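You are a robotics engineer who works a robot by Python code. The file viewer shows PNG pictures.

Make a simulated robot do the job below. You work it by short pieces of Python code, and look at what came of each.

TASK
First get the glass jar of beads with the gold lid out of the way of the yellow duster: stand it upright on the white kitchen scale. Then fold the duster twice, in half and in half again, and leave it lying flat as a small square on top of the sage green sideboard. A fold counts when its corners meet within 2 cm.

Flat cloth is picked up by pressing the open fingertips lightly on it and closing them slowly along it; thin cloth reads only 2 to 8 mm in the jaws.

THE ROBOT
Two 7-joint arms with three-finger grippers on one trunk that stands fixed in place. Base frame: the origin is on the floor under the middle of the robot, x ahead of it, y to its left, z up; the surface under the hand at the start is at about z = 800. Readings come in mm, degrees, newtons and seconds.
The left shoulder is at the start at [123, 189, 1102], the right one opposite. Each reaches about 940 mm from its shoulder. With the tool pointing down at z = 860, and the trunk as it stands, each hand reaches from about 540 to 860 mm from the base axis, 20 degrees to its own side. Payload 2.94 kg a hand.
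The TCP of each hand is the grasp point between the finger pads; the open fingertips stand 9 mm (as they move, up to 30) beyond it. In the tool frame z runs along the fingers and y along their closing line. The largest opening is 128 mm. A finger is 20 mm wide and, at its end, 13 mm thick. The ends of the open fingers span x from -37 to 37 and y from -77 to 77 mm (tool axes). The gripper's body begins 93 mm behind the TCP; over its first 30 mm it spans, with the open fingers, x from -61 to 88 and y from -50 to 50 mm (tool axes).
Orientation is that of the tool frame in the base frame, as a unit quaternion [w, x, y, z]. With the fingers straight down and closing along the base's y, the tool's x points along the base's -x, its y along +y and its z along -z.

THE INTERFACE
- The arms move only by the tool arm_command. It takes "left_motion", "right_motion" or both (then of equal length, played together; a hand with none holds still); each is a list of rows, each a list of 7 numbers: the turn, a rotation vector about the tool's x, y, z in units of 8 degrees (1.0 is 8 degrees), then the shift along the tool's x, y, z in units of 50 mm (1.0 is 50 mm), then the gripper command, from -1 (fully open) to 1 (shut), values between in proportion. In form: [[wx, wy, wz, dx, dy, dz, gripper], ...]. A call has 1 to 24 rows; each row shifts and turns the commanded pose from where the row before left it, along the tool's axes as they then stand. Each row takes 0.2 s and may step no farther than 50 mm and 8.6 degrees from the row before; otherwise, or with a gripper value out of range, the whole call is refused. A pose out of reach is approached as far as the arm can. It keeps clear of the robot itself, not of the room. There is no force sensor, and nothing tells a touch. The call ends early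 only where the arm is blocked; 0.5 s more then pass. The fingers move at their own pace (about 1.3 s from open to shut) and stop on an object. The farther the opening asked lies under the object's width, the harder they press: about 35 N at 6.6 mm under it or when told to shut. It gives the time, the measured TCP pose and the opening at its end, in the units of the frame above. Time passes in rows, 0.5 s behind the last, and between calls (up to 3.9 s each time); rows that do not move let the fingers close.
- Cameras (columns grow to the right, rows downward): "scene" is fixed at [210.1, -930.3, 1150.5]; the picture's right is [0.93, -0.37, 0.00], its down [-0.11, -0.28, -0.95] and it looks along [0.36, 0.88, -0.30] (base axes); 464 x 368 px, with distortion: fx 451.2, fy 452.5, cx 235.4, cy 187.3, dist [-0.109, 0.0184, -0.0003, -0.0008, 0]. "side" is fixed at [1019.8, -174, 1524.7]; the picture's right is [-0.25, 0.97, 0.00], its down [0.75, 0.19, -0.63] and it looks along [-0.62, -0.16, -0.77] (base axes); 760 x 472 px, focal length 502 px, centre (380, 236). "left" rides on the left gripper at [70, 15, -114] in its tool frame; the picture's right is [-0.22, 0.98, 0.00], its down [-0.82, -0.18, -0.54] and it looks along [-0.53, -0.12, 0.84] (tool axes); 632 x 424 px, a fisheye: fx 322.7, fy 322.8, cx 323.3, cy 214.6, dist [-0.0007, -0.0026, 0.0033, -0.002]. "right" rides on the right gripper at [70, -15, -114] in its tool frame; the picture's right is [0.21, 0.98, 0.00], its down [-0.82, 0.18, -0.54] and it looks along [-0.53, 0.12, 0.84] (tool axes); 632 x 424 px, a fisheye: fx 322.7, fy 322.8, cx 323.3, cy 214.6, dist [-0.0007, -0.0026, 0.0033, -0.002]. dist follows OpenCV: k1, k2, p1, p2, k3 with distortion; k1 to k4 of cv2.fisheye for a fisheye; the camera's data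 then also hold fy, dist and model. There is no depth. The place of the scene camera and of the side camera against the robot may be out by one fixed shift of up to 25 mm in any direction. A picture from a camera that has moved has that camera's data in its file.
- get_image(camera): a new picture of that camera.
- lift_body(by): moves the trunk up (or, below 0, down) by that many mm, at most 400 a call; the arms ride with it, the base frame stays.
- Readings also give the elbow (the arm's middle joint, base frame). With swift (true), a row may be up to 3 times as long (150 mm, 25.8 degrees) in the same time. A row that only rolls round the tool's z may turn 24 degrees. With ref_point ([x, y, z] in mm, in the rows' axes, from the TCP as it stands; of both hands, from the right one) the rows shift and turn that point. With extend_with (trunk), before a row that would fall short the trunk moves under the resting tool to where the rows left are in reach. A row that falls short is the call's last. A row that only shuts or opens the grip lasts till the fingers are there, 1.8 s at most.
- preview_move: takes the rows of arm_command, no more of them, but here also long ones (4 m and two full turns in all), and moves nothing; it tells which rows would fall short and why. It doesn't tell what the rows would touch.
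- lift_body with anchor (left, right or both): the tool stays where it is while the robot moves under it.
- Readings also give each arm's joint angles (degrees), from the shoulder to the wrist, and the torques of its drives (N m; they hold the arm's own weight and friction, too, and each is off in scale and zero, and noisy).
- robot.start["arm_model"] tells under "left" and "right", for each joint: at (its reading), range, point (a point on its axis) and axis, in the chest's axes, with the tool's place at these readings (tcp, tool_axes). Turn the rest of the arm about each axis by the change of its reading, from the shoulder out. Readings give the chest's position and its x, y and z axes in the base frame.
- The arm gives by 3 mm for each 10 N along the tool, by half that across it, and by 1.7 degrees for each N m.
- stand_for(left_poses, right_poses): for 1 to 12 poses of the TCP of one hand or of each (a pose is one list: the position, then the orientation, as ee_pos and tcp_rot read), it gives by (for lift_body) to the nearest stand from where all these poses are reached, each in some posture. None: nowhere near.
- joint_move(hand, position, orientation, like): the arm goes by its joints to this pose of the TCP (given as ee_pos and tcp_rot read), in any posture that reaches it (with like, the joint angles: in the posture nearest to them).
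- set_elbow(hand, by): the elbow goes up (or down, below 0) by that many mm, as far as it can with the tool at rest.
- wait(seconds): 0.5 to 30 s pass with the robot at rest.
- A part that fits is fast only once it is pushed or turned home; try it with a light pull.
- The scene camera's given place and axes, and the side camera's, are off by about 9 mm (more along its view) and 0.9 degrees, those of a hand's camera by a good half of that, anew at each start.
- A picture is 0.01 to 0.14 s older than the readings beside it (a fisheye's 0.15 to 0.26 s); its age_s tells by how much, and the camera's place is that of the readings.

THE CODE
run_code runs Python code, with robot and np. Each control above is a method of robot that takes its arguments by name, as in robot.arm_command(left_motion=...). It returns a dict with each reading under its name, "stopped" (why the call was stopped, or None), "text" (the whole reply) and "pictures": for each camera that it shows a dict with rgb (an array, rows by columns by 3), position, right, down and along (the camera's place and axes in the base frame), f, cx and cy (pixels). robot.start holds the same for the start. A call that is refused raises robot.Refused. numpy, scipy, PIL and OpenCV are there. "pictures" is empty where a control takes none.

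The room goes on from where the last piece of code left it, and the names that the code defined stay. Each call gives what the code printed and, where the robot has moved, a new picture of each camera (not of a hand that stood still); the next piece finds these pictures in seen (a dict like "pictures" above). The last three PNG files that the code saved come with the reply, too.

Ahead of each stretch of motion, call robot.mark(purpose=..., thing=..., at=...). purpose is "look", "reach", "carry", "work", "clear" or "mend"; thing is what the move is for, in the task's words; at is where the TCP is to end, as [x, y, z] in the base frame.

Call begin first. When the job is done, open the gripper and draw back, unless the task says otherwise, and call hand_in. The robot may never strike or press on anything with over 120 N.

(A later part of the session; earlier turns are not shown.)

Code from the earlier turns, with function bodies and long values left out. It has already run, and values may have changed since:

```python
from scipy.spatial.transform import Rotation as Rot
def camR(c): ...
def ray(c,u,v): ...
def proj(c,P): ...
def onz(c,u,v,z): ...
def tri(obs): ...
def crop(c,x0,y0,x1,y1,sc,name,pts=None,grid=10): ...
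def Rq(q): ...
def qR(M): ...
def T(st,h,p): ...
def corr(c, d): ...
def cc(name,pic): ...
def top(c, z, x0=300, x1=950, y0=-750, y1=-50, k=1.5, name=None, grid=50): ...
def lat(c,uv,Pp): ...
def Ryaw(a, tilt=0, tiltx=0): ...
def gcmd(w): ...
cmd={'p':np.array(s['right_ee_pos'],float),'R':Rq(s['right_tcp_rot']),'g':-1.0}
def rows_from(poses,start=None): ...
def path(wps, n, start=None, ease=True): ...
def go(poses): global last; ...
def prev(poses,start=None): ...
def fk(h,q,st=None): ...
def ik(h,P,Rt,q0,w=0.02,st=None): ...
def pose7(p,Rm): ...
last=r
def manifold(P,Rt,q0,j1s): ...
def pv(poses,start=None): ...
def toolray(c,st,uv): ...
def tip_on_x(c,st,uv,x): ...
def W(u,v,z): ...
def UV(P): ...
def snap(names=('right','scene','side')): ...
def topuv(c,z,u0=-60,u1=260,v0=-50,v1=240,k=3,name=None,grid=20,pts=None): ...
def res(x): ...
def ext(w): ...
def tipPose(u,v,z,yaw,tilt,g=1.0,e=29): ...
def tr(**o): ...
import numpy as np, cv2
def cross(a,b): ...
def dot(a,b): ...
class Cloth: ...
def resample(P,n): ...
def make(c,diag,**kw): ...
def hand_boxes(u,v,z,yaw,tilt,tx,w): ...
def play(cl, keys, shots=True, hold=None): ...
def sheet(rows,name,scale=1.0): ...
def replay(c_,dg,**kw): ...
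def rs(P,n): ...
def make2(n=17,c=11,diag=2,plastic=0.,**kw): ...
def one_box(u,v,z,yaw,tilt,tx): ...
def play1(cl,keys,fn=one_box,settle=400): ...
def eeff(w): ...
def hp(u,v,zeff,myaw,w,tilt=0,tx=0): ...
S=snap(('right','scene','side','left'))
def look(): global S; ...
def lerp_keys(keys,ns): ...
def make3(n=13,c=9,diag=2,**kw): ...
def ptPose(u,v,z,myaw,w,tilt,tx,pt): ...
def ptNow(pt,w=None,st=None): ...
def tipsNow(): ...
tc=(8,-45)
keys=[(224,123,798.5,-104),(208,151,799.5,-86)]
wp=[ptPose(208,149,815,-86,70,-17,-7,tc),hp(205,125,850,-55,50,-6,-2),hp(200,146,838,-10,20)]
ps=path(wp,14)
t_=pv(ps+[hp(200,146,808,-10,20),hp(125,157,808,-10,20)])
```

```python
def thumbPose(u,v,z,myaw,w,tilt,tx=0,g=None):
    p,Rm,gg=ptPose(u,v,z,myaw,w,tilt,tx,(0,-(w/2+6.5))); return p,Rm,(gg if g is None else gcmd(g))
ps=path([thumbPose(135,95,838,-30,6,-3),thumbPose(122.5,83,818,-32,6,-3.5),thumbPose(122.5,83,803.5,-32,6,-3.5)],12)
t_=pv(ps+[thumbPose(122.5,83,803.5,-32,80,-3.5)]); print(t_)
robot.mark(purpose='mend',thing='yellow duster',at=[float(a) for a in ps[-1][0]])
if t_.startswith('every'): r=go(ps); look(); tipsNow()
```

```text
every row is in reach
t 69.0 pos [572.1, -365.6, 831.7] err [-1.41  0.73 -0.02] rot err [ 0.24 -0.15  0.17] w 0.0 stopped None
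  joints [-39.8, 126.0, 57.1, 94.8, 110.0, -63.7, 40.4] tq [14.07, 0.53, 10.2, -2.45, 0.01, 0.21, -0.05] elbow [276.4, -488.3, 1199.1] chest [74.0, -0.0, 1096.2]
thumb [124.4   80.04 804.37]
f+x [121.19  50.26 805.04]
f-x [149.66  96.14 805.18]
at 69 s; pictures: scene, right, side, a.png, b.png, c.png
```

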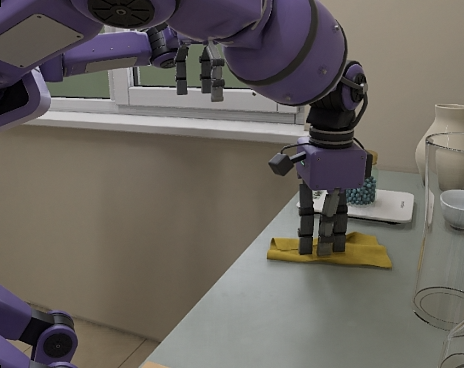

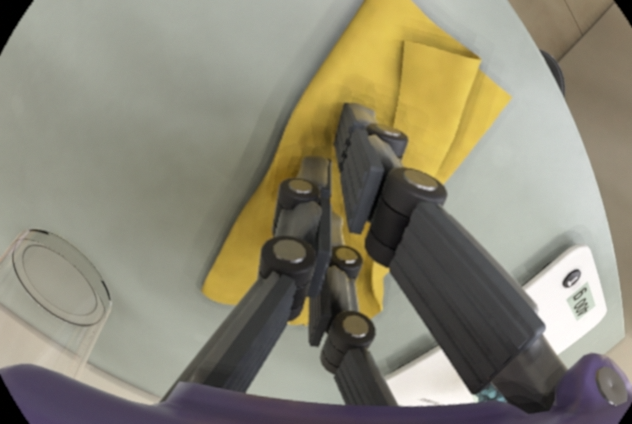

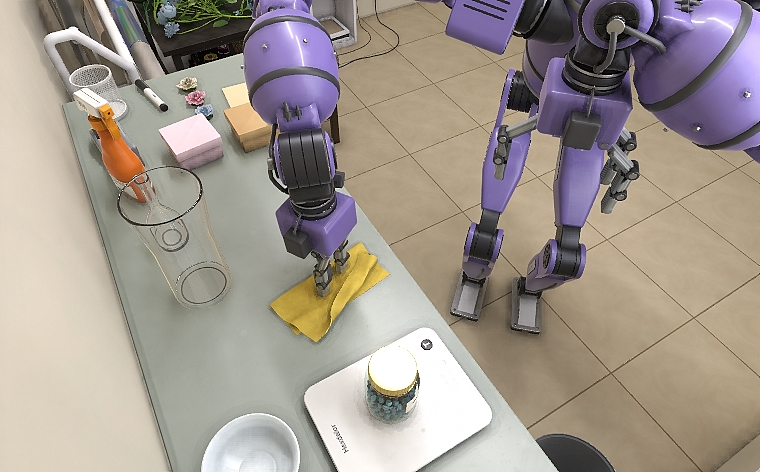

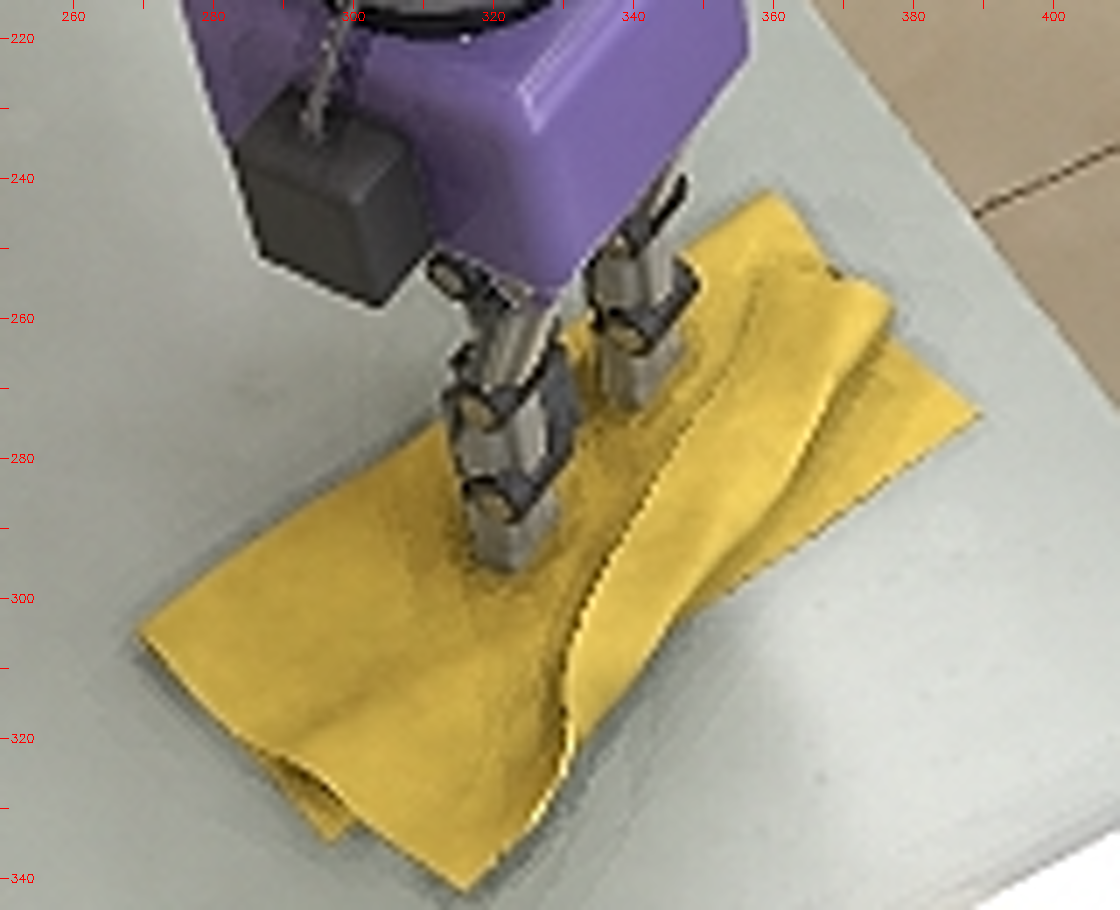

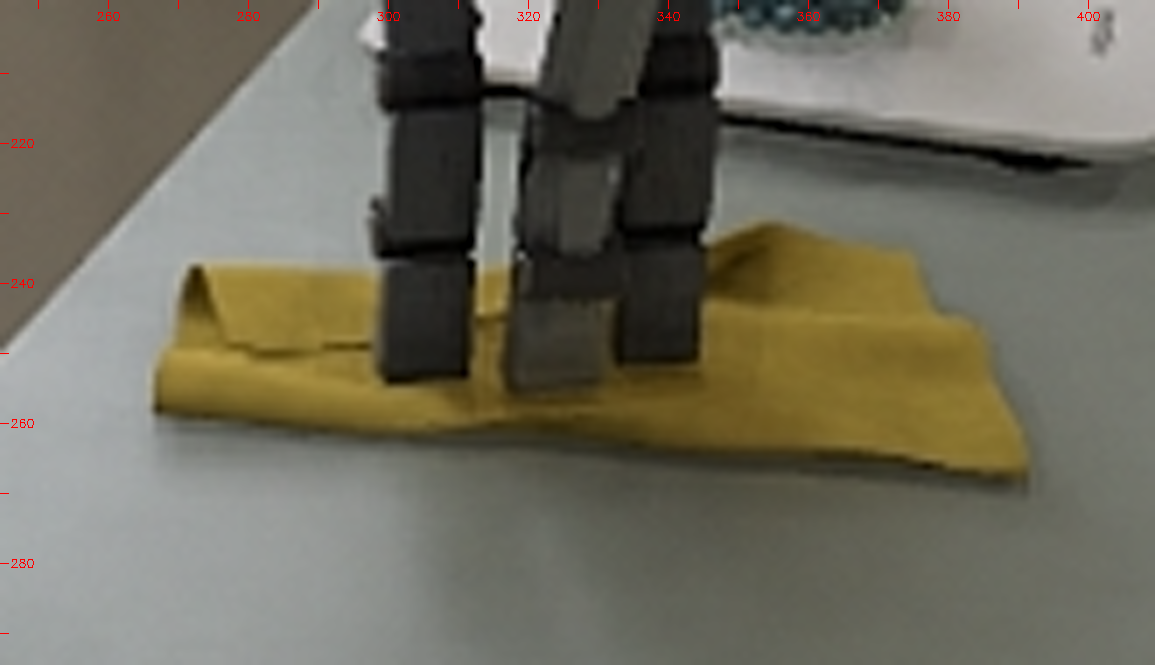

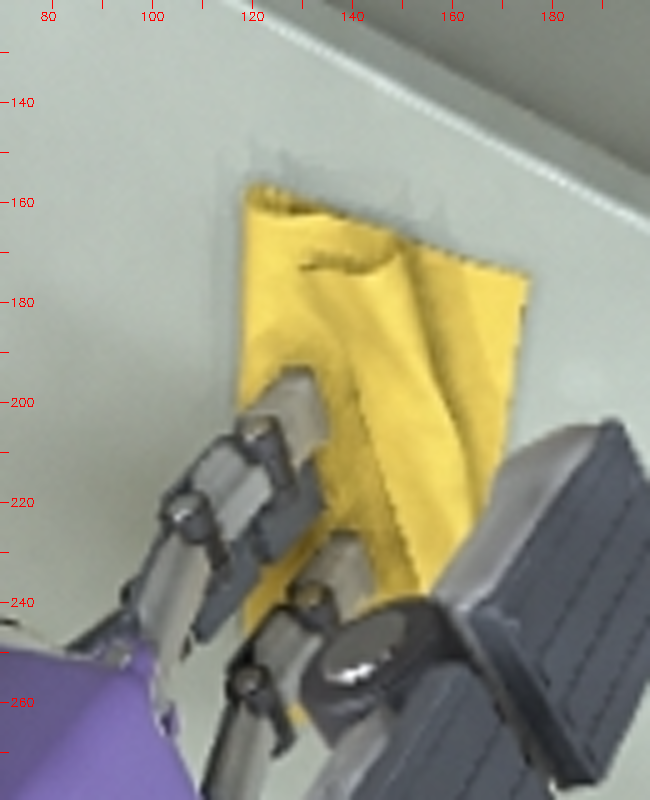

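```python
ws=[2,10,19,28,37,46,55,64,73,80,80]; gs=[14,20,28,37,46,55,64,73,80,80,80]
ps=[thumbPose(125,81,802.5,-32,w,-3.5,0,g) for w,g in zip(ws,gs)][:-1]
robot.mark(purpose='mend',thing='yellow duster',at=[float(a) for a in ps[-1][0]])
r=go(ps); look(); tipsNow()
```

```text
t 71.4 pos [584.1, -327.3, 830.3] err [ 0.51 -0.    0.6 ] rot err [0.52 0.15 0.29] w 80.2 stopped None
  joints [-41.2, 130.5, 59.5, 94.7, 110.0, -63.4, 45.1] tq [14.32, 0.4, 10.15, -2.21, 0.22, 0.3, -0.04] elbow [304.5, -468.8, 1199.2] chest [73.7, 0.1, 1096.5]
thumb [124.92  81.28 803.54]
f+x [189.91   9.39 808.47]
f-x [218.3   55.33 808.31]
at 71 s; pictures: scene, right, side, a.png, b.png, c.png
```

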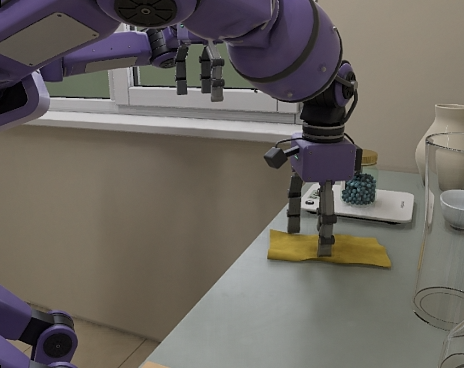

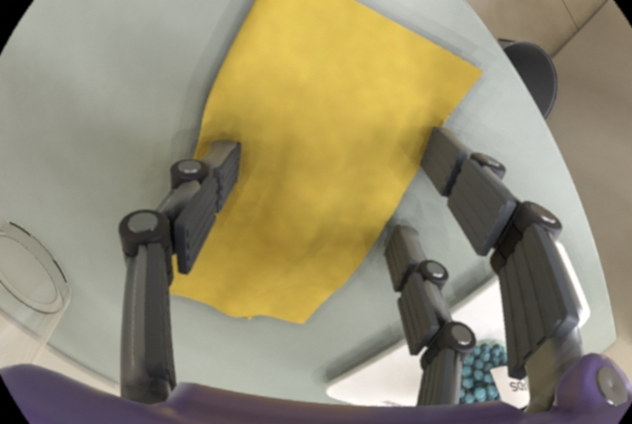

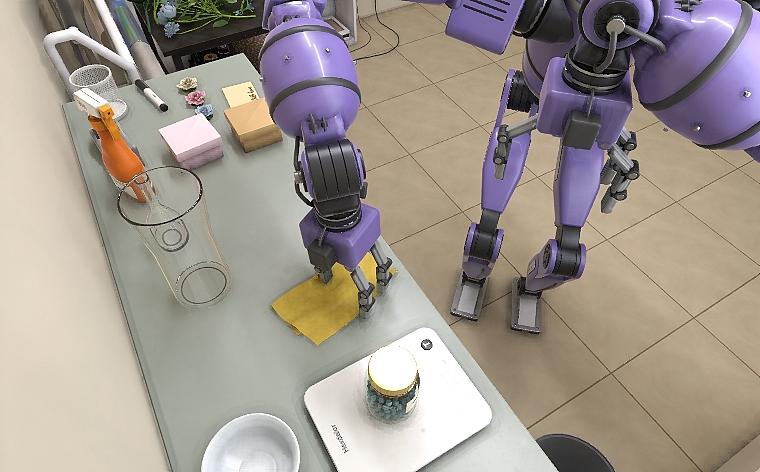

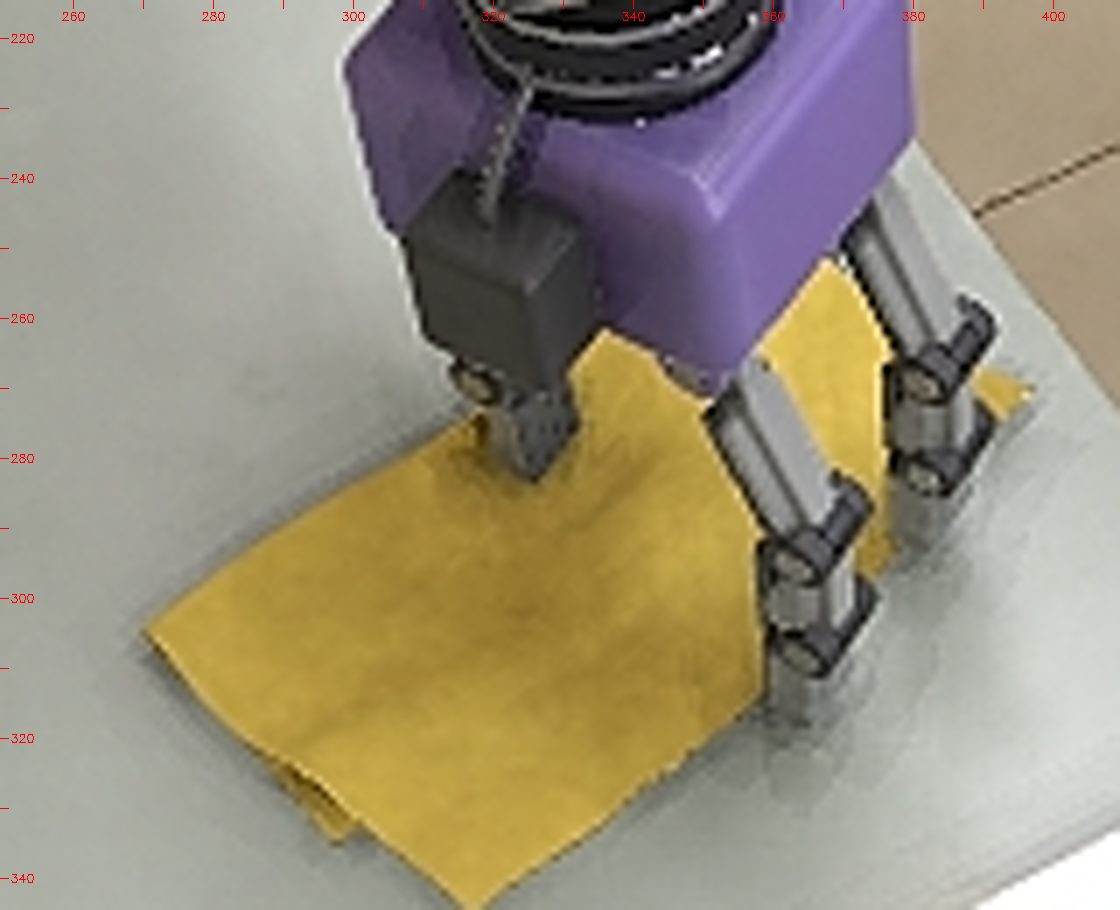

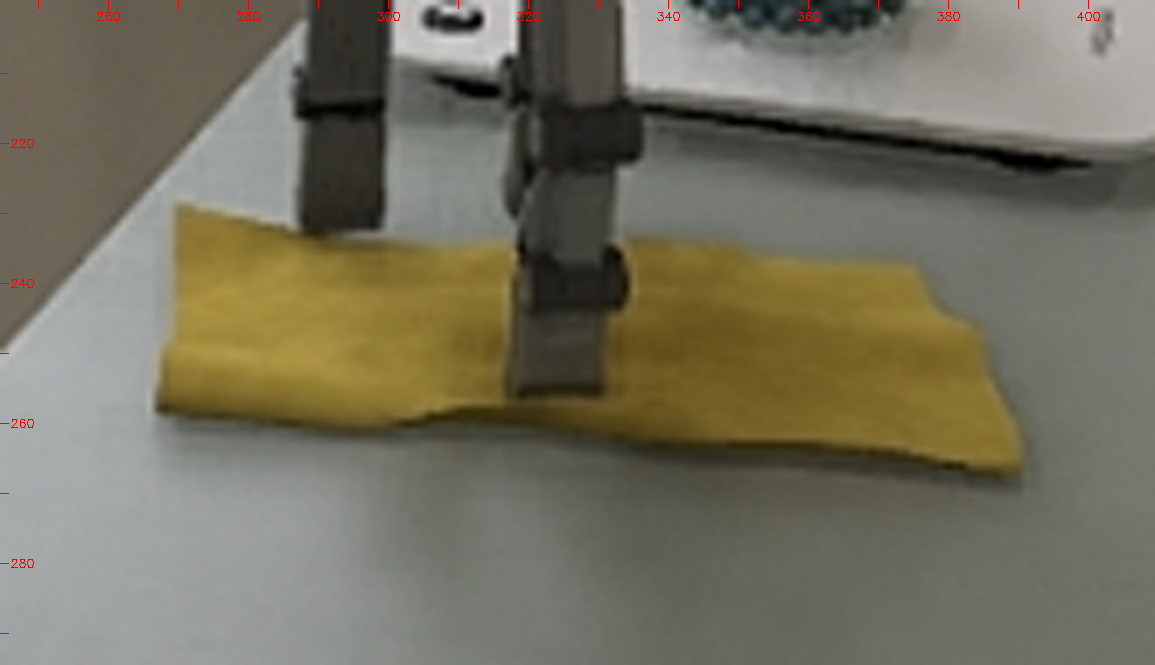

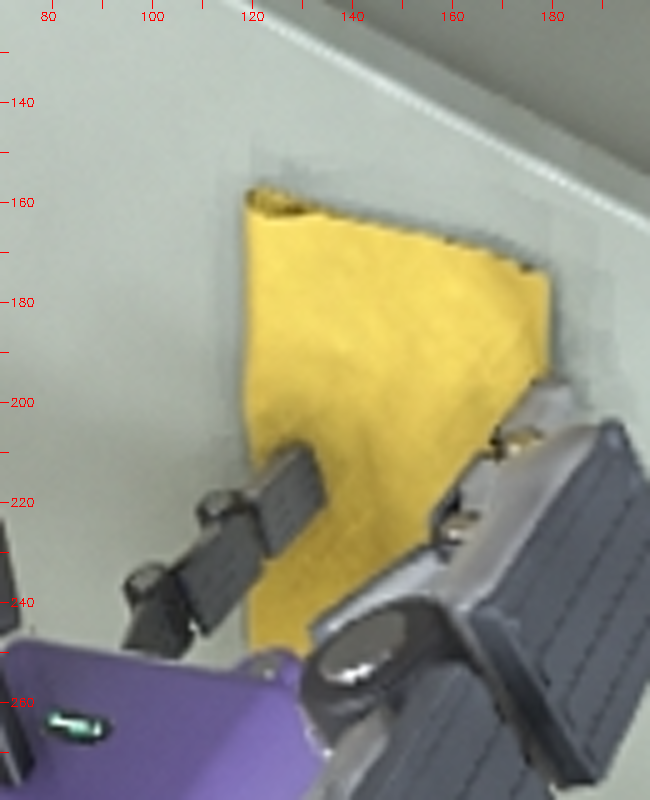

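```python
topuv(S['right'],803,u0=60,u1=260,v0=-50,v1=200,k=4,name='a.png'); topuv(S['side'],803,u0=60,u1=260,v0=-50,v1=200,k=4,name='b.png')
print('A',tr(side=(397.3,270),left=(179.3,173.7),scene=(269.5,228.7),right=(483,72)))
print('D',tr(side=(317,345),scene=(375.5,237.5),right=(303.5,324)))
print('C',UV(onz(S['side'],297.5,335.7,802)))
print('foldD',tr(side=(269.7,304.7),scene=(390.5,266)))
print('foldA',tr(left=(119,159),scene=(267,255)))
```

```text
A (array([172.73, -28.46, 813.87]), [0.4, 1.5, 0.6, 1.4])
D (array([231.61, 144.6 , 802.76]), [1.5, 1.3, 2.1])
C [200.82 164.93 802.  ]
foldD (array([129.63, 183.28, 804.69]), [0.1, 0.1])
foldA (array([ 85.23,   1.57, 809.12]), [0.2, 0.2])
at 71 s; pictures: a.png, b.png
```

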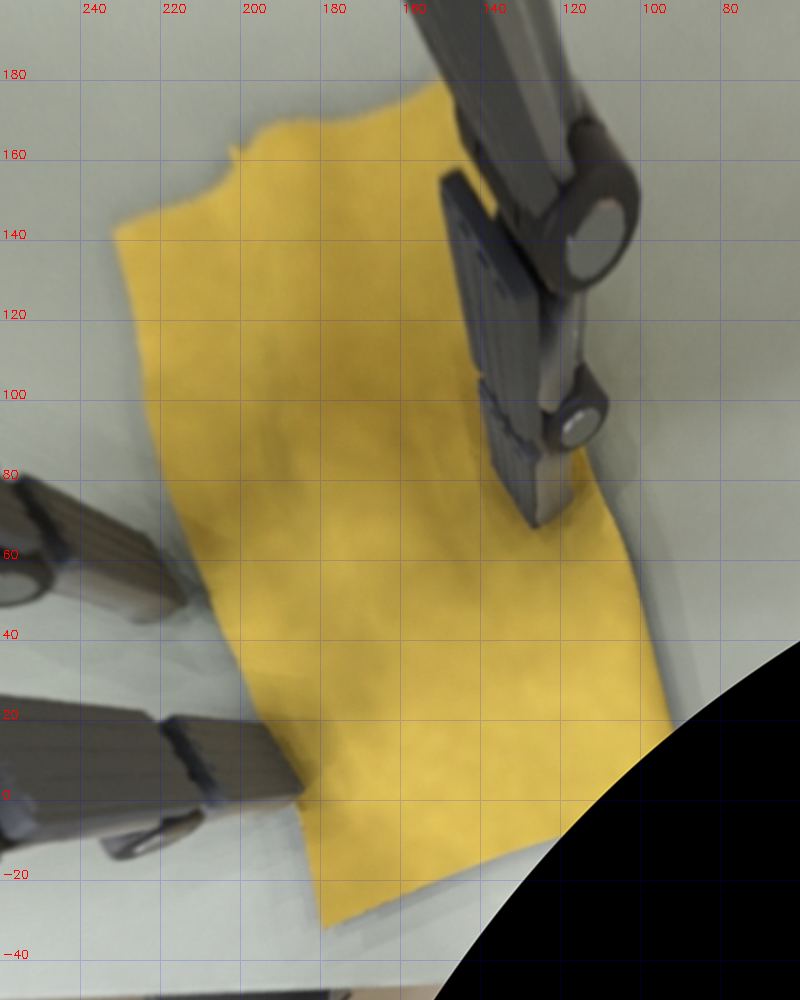

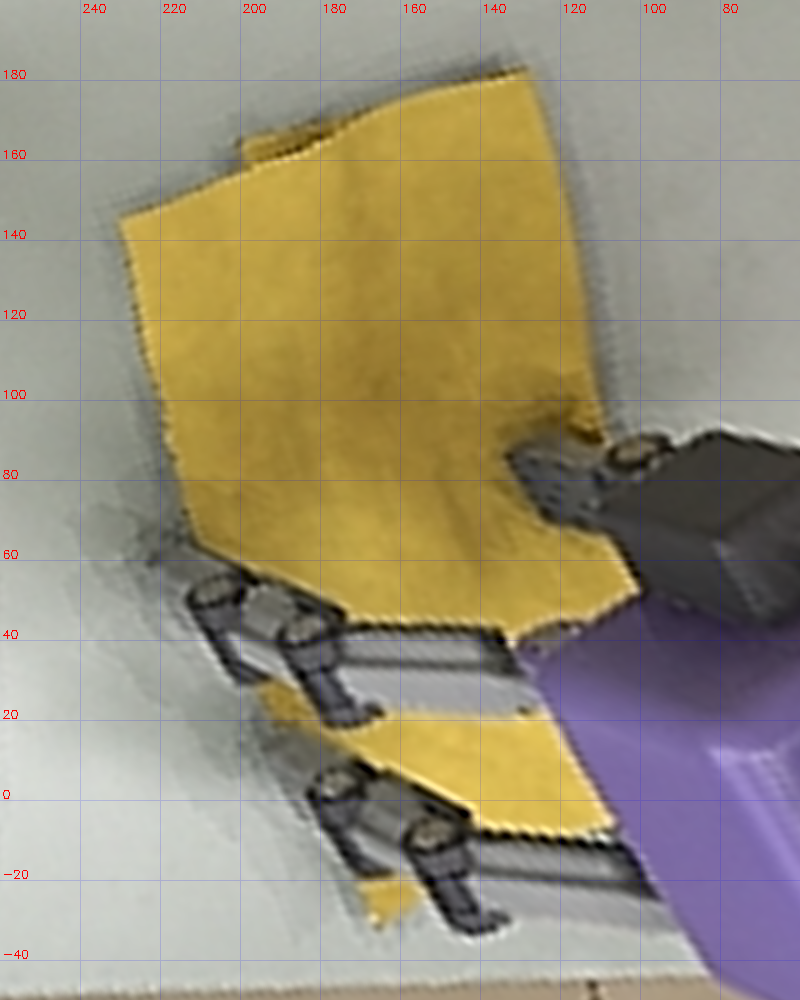

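```python
wp=[thumbPose(127,83,818,-30,74,-3),hp(172,108,820,-16,24),hp(172,110,802.5,-14,22)]
ps=path(wp,10)
ps+=[hp(172-3.3*i,110+2.3*i,802.5,-14+.7*i,22) for i in range(1,5)]
robot.mark(purpose='mend',thing='yellow duster',at=[float(a) for a in ps[-1][0]])
r=go(ps); look(); tipsNow()
topuv(S['side'],803,u0=60,u1=260,v0=-50,v1=200,k=4,name='a.png'); topuv(S['right'],803,u0=60,u1=260,v0=-50,v1=200,k=4,name='c.png')
```

```text
t 74.6 pos [622.9, -375.0, 831.2] err [ 0.17  0.58 -0.11] rot err [-0.07  0.14 -0.16] w 20.0 stopped None
  joints [-42.1, 134.8, 56.7, 81.6, 114.5, -65.5, 55.5] tq [14.86, -0.8, 8.95, -3.5, -0.04, -0.1, -0.14] elbow [319.5, -454.9, 1197.4] chest [73.7, 0.2, 1096.5]
thumb [143.16 122.06 802.46]
f+x [170.19  89.09 802.57]
f-x [180.83 142.03 802.43]
at 75 s; pictures: scene, right, side, b.png, a.png, c.png
```

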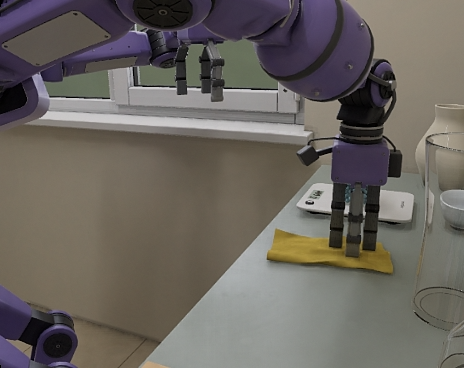

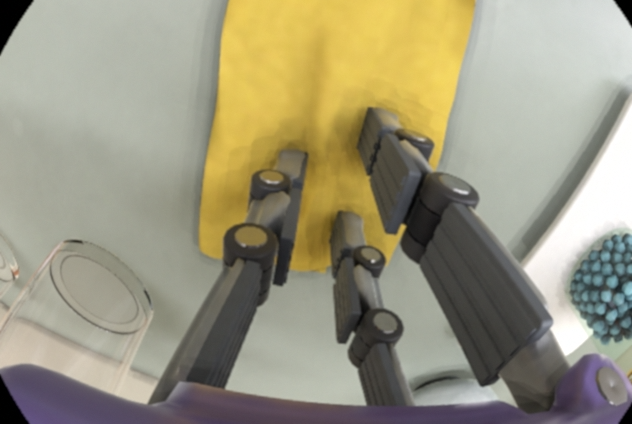

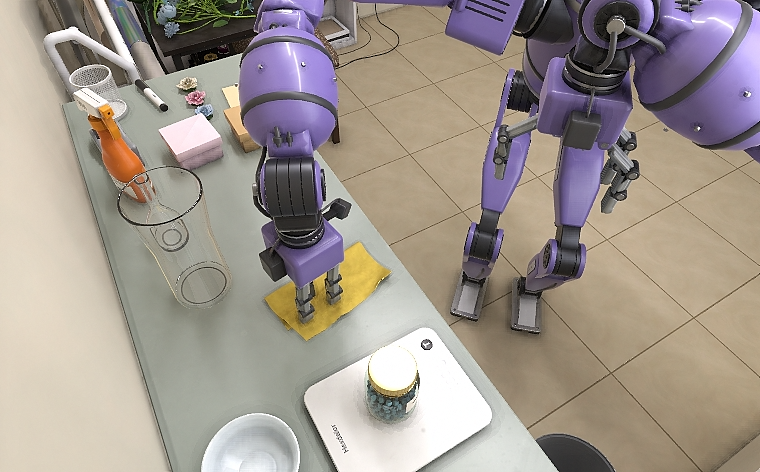

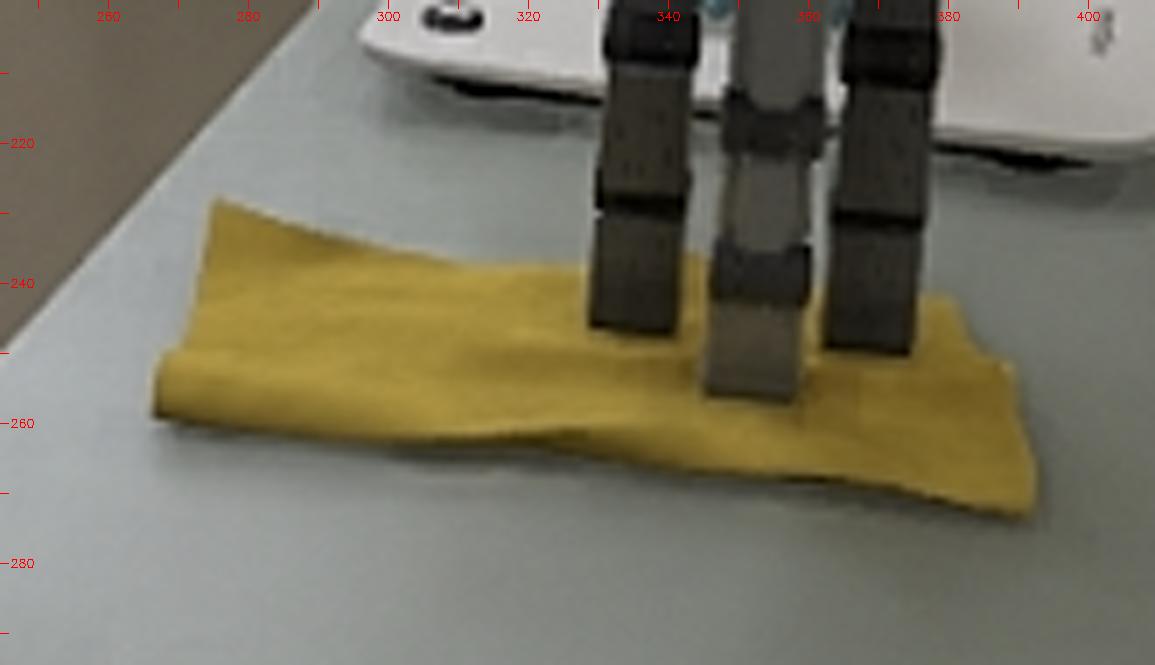

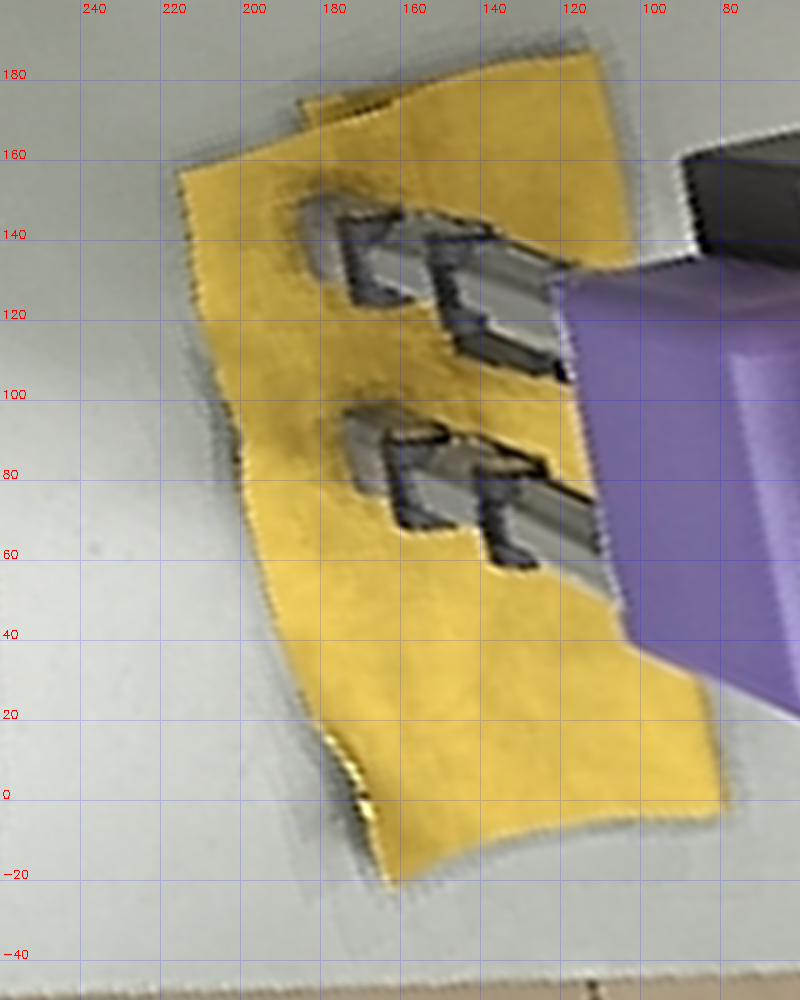

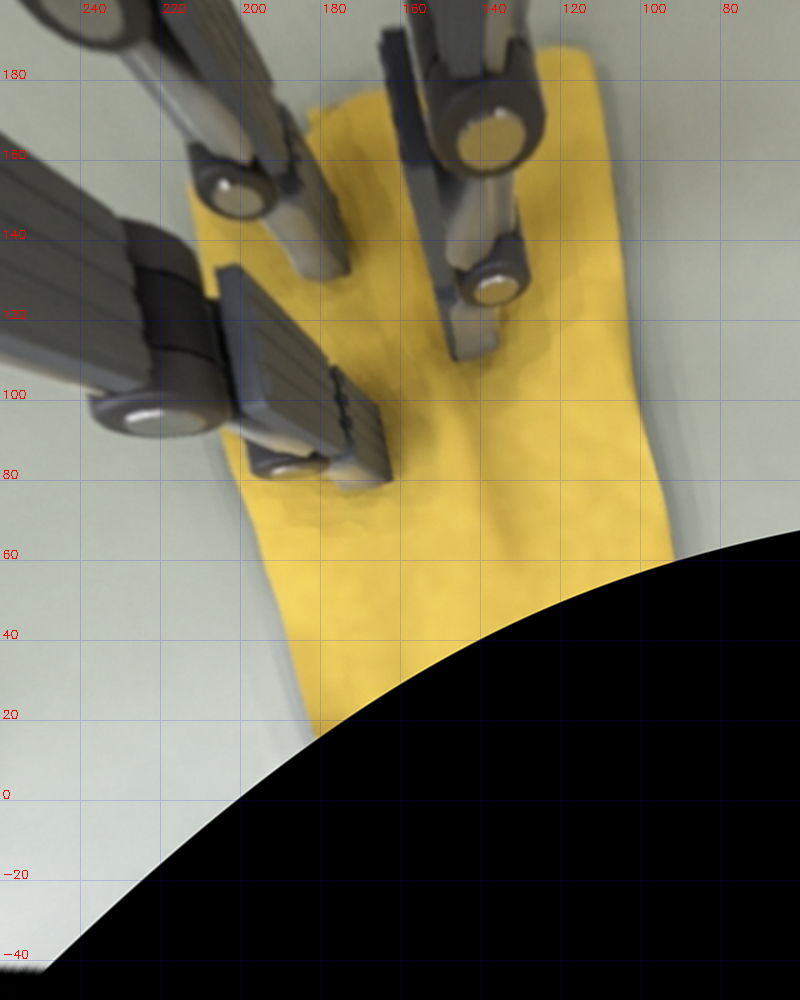

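```python
def fingPose(u,v,z,myaw,w,tilt,tx=0,g=None,yo=11):
    p,Rm,gg=ptPose(u,v,z,myaw,w,tilt,tx,(0,w/2+yo)); return p,Rm,(gg if g is None else gcmd(g))
p0=UV(T(last,'right',(0,21,eeff(20)))); print(p0)
wp=[fingPose(p0[0]+2,p0[1],818,-11,16,2,0,18),fingPose(201,120,819,-11,8,9,0,12),fingPose(202,119.7,800,-11,8,10,0,12)]
ps=path(wp,9)
t_=pv(ps+[fingPose(176,134.5,800,-3,8,10,0,12)]); print(t_)
robot.mark(purpose='mend',thing='yellow duster',at=[float(a) for a in ps[-1][0]])
if t_.startswith('every'): r=go(ps); look(); tipsNow()
```

```text
[179.93 114.68 802.5 ]
every row is in reach
t 76.9 pos [648.9, -353.5, 831.3] err [0.07 1.01 1.24] rot err [ 0.09 -0.13  0.15] w 11.7 stopped None
  joints [-43.7, 146.6, 56.5, 71.0, 114.4, -73.9, 57.8] tq [16.21, -2.66, 6.4, -3.4, -0.2, -0.12, -0.12] elbow [372.4, -402.4, 1190.2] chest [73.6, 0.2, 1095.9]
thumb [176.21 124.19 805.7 ]
f+x [195.01  93.1  801.3 ]
f-x [205.19 146.13 801.44]
at 77 s; pictures: scene, right, side, a.png, b.png, c.png
```

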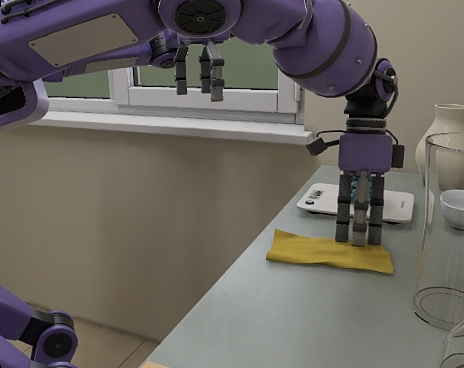

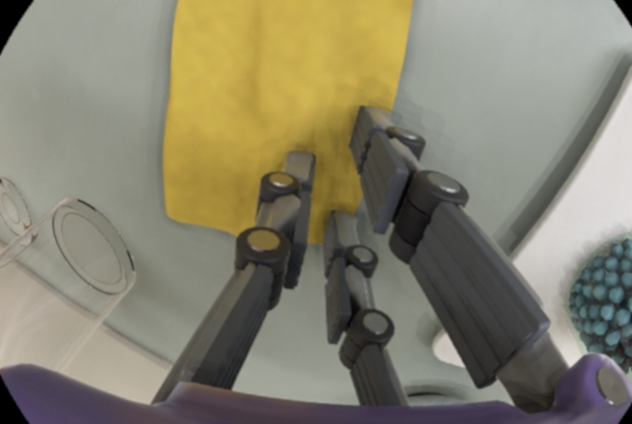

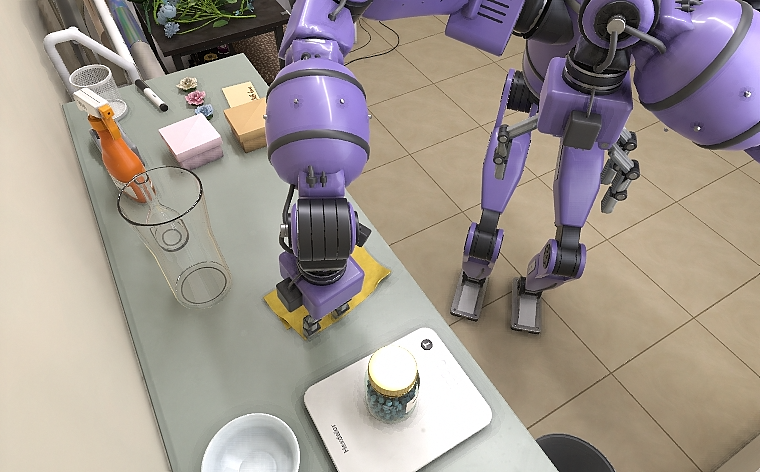

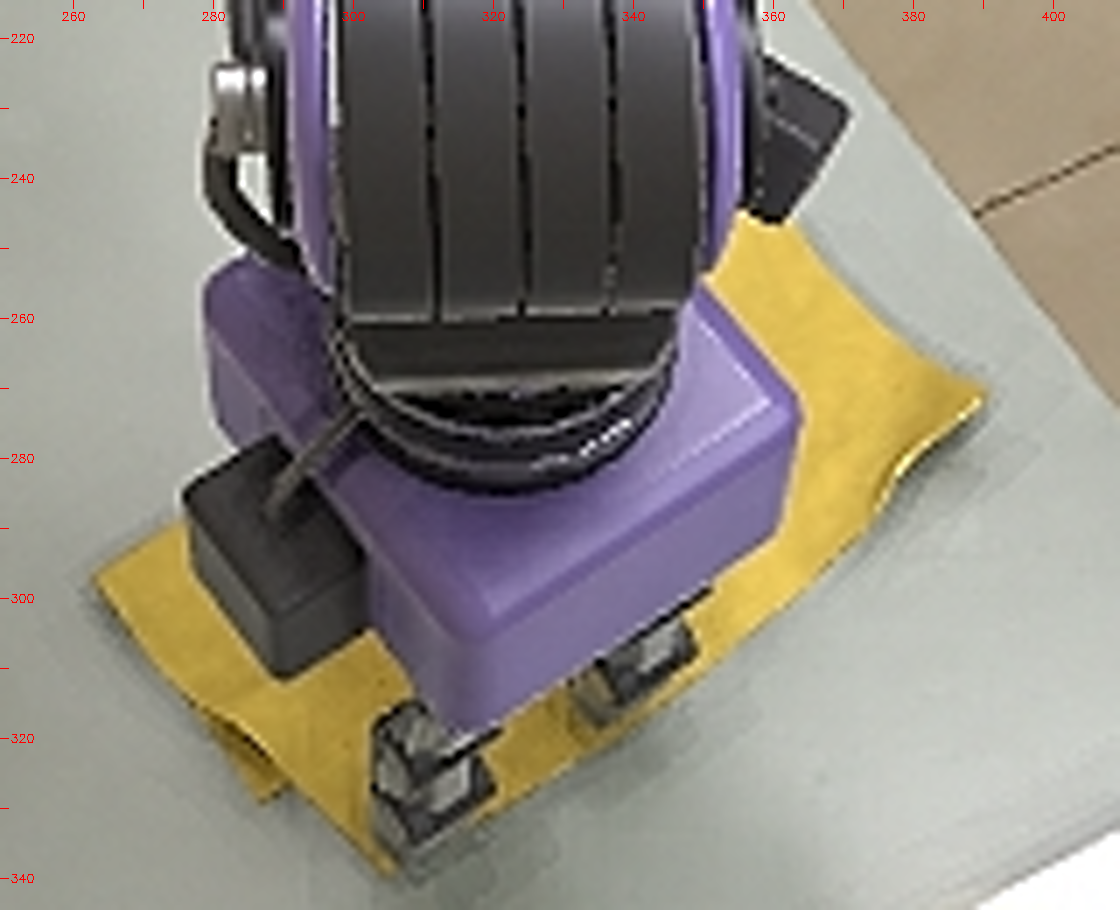

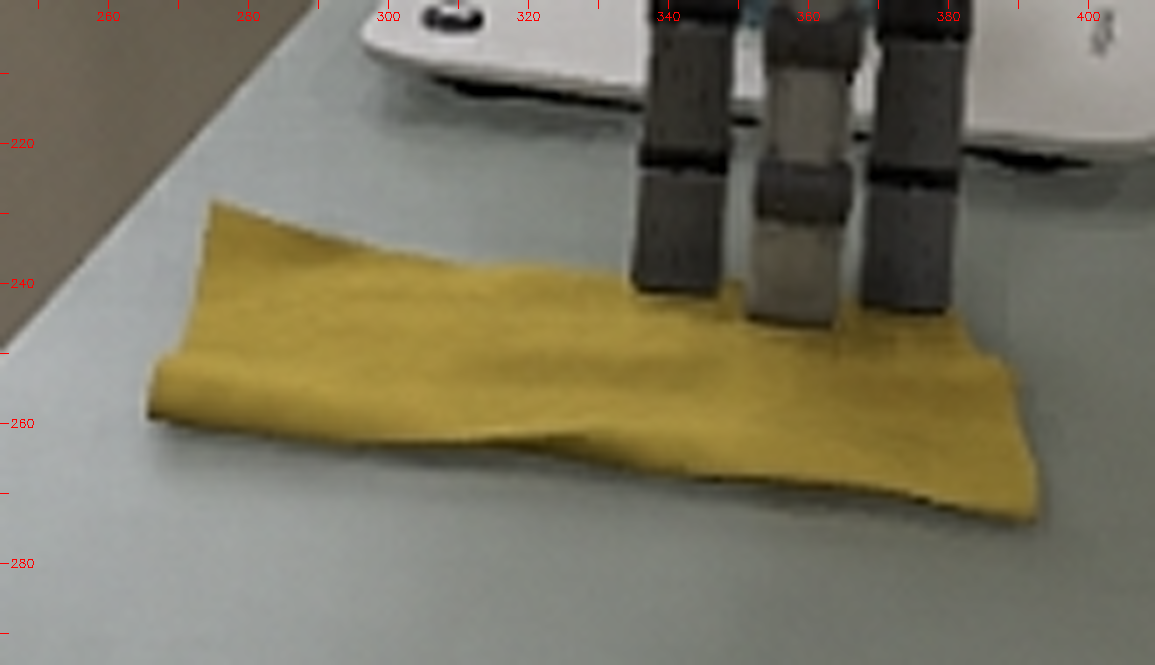

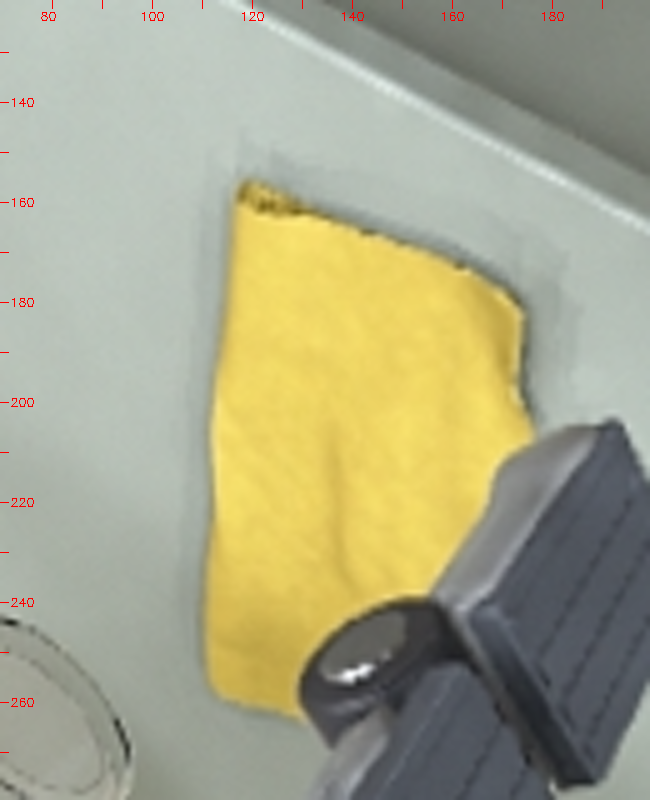

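```python
keys=[(202,119.7,800,-11),(189,126,800,-7.5)]
ps=[fingPose(*k,8,10,0,12) for k in lerp_keys(keys,[3])]
robot.mark(purpose='mend',thing='yellow duster',at=[float(a) for a in ps[-1][0]])
r=go(ps); look(); tipsNow()
topuv(S['side'],803,u0=60,u1=260,v0=-50,v1=200,k=4,name='a.png')
```

```text
t 78.0 pos [642.8, -367.9, 832.5] err [-0.34 -0.28  2.44] rot err [-0.27 -0.06  0.18] w 11.7 stopped None
  joints [-43.5, 144.8, 55.9, 71.6, 114.8, -73.7, 59.9] tq [16.07, -2.18, 7.31, -4.0, -0.23, -0.18, -0.03] elbow [364.2, -408.6, 1189.5] chest [73.7, 0.3, 1095.8]
thumb [161.92 129.48 806.79]
f+x [182.62  99.59 802.57]
f-x [189.51 153.15 802.66]
at 78 s; pictures: scene, right, side, b.png, c.png, a.png
```

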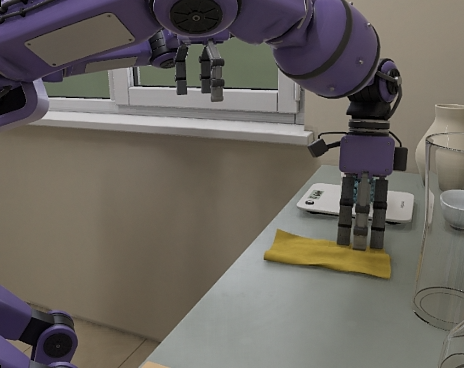

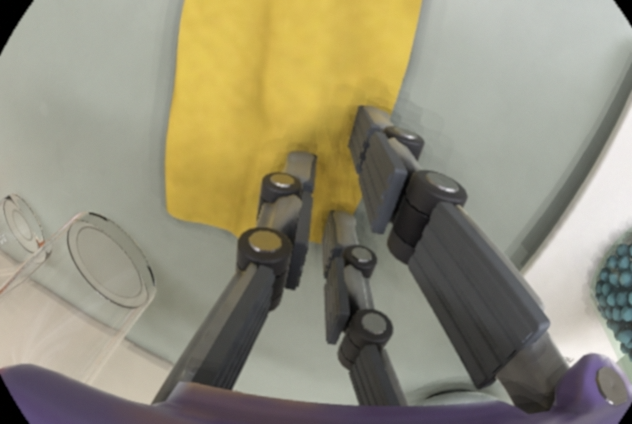

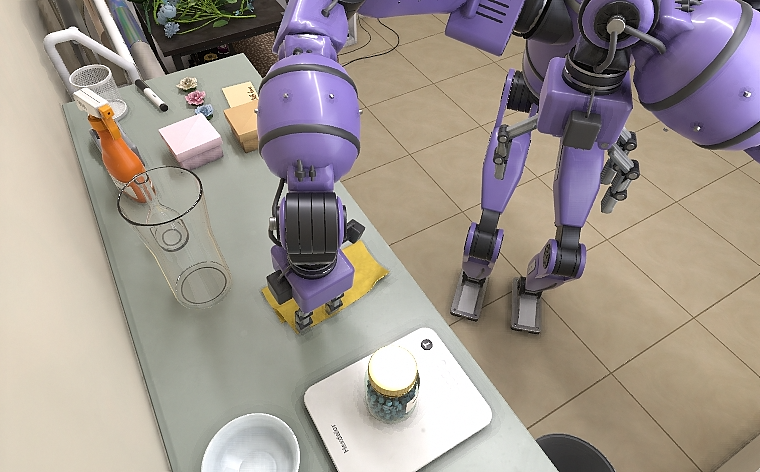

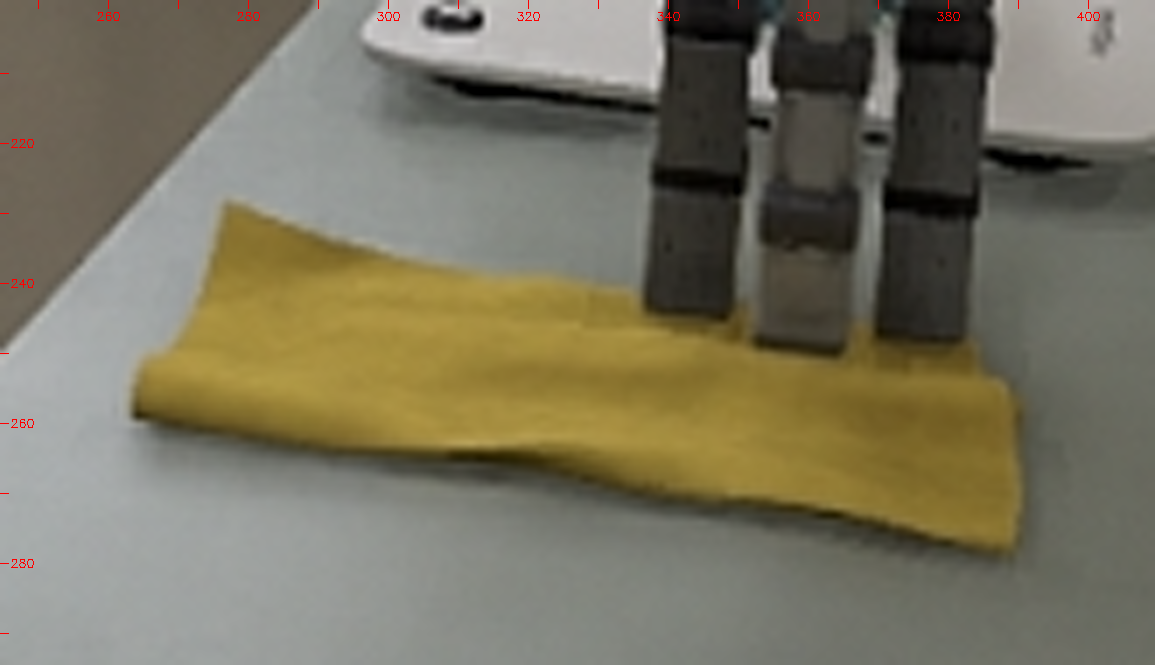

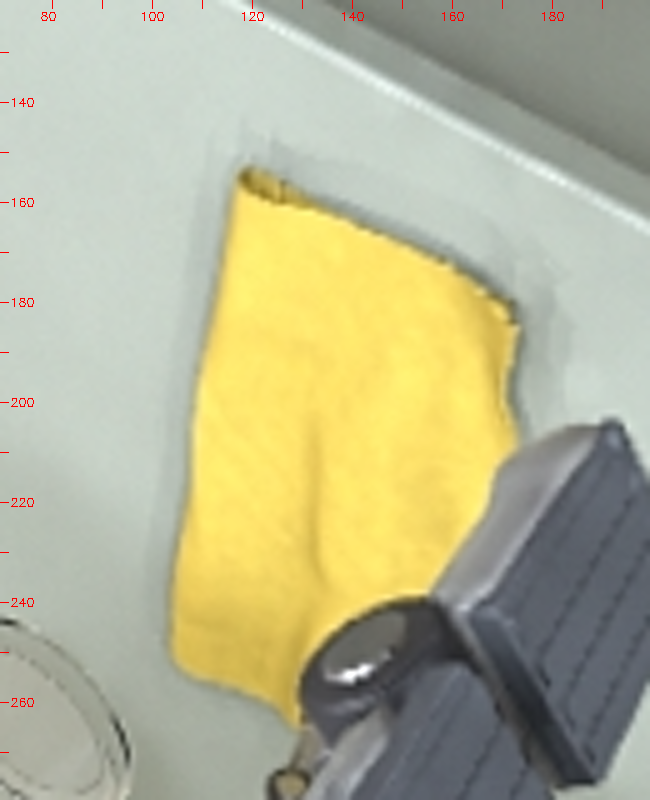

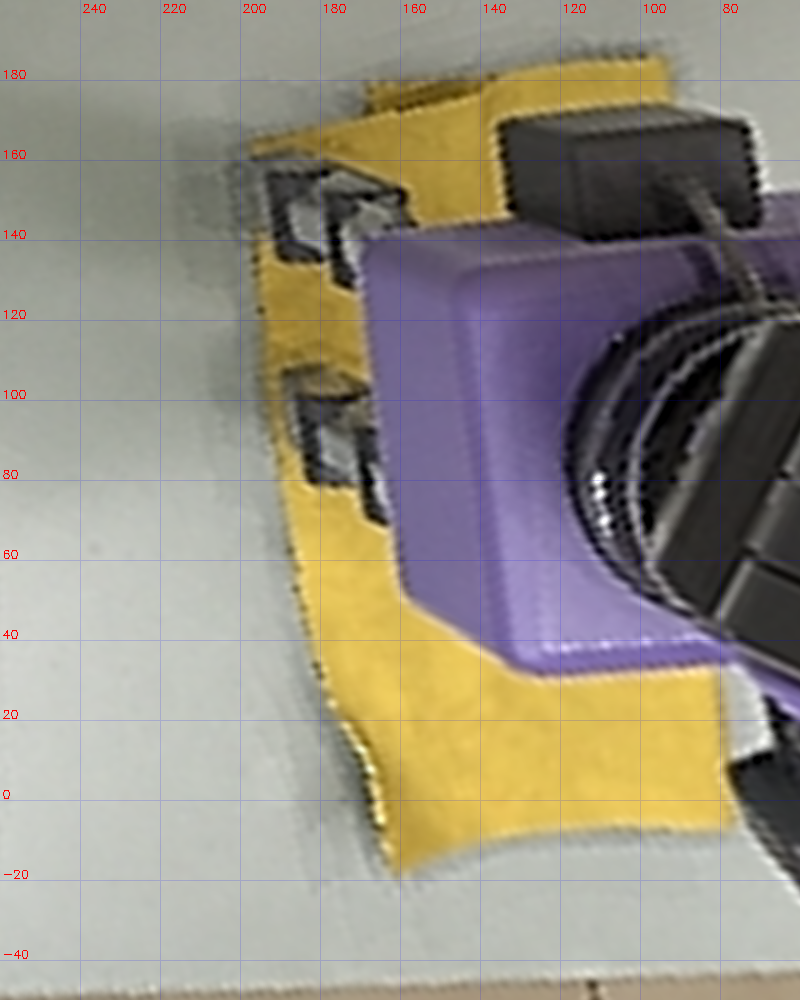

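```python
topuv(S['right'],803,u0=40,u1=240,v0=-50,v1=200,k=4,name='a.png')
cmdL={'p':np.array(last['left_ee_pos'],float),'R':Rq(last['left_tcp_rot']),'g':-1.0}
def goL(poses):
    global last
    for i in range(0,len(poses),24):
        ch=poses[i:i+24]; r=robot.arm_command(left_motion=rows_from(ch,cmdL)); last=r
        cmdL.update(p=np.array(ch[-1][0],float),R=ch[-1][1],g=ch[-1][2])
        e=np.array(r['left_ee_pos'])-cmdL['p']; er=Rot.from_matrix(cmdL['R'].T@Rq(r['left_tcp_rot'])).as_rotvec(degrees=True)
        print('t',r['t'],'L pos',r['left_ee_pos'],'err',e,'rot err',er,'w',r['left_width'],'stopped',r['stopped'])
        print('  joints',r['left_joint angles'],'tq',r['left_joint torques'],'elbow',r['left_elbow'],'chest',r['chest position'],'R err',np.array(r['right_ee_pos'])-cmd['p'])
        if r['stopped']: print(r['text']); break
    return r
def pvL(poses): return robot.preview_move(left_motion=rows_from(poses,cmdL))['text']
def lp(u,v,z,myaw=-4,lean=50,w=14):
    # outer low corner of the low finger
    return ptPose(u,v,z,myaw,w,0,-lean,(36,w/2+12))
for lean in [45,50,58]:
    wp=[lp(150,-50,915,-4,lean*.8,50),lp(85,60,865,-4,lean),lp(72,132,835,-4,lean),lp(72,132,802,-4,lean),lp(112,130,802,-4,lean)]
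    print(lean,pvL(wp)); print('   wrist',[UV(p-238*Rm[:,2]).round(0).tolist() for p,Rm,g in wp])
print('R chain',[UV(p).round(0).tolist() for p in fk('right',last['right_joint angles'])[2]])
```

```text
45 every row is in reach
   wrist [[104.0, -175.0, 1152.0], [55.0, -101.0, 1079.0], [42.0, -29.0, 1049.0], [42.0, -29.0, 1016.0], [82.0, -31.0, 1016.0]]
50 every row is in reach
   wrist [[103.0, -191.0, 1142.0], [53.0, -119.0, 1064.0], [40.0, -47.0, 1034.0], [40.0, -47.0, 1001.0], [80.0, -49.0, 1001.0]]
58 every row is in reach
   wrist [[101.0, -215.0, 1125.0], [52.0, -145.0, 1037.0], [39.0, -73.0, 1007.0], [39.0, -73.0, 974.0], [79.0, -75.0, 974.0]]
R chain [[-60.0, -427.0, 1084.0], [-115.0, -381.0, 1098.0], [-104.0, -278.0, 1131.0], [-53.0, -33.0, 1191.0], [30.0, 35.0, 1160.0], [219.0, 122.0, 1065.0], [210.0, 123.0, 1011.0]]
at 78 s; pictures: scene, side, a.png
```

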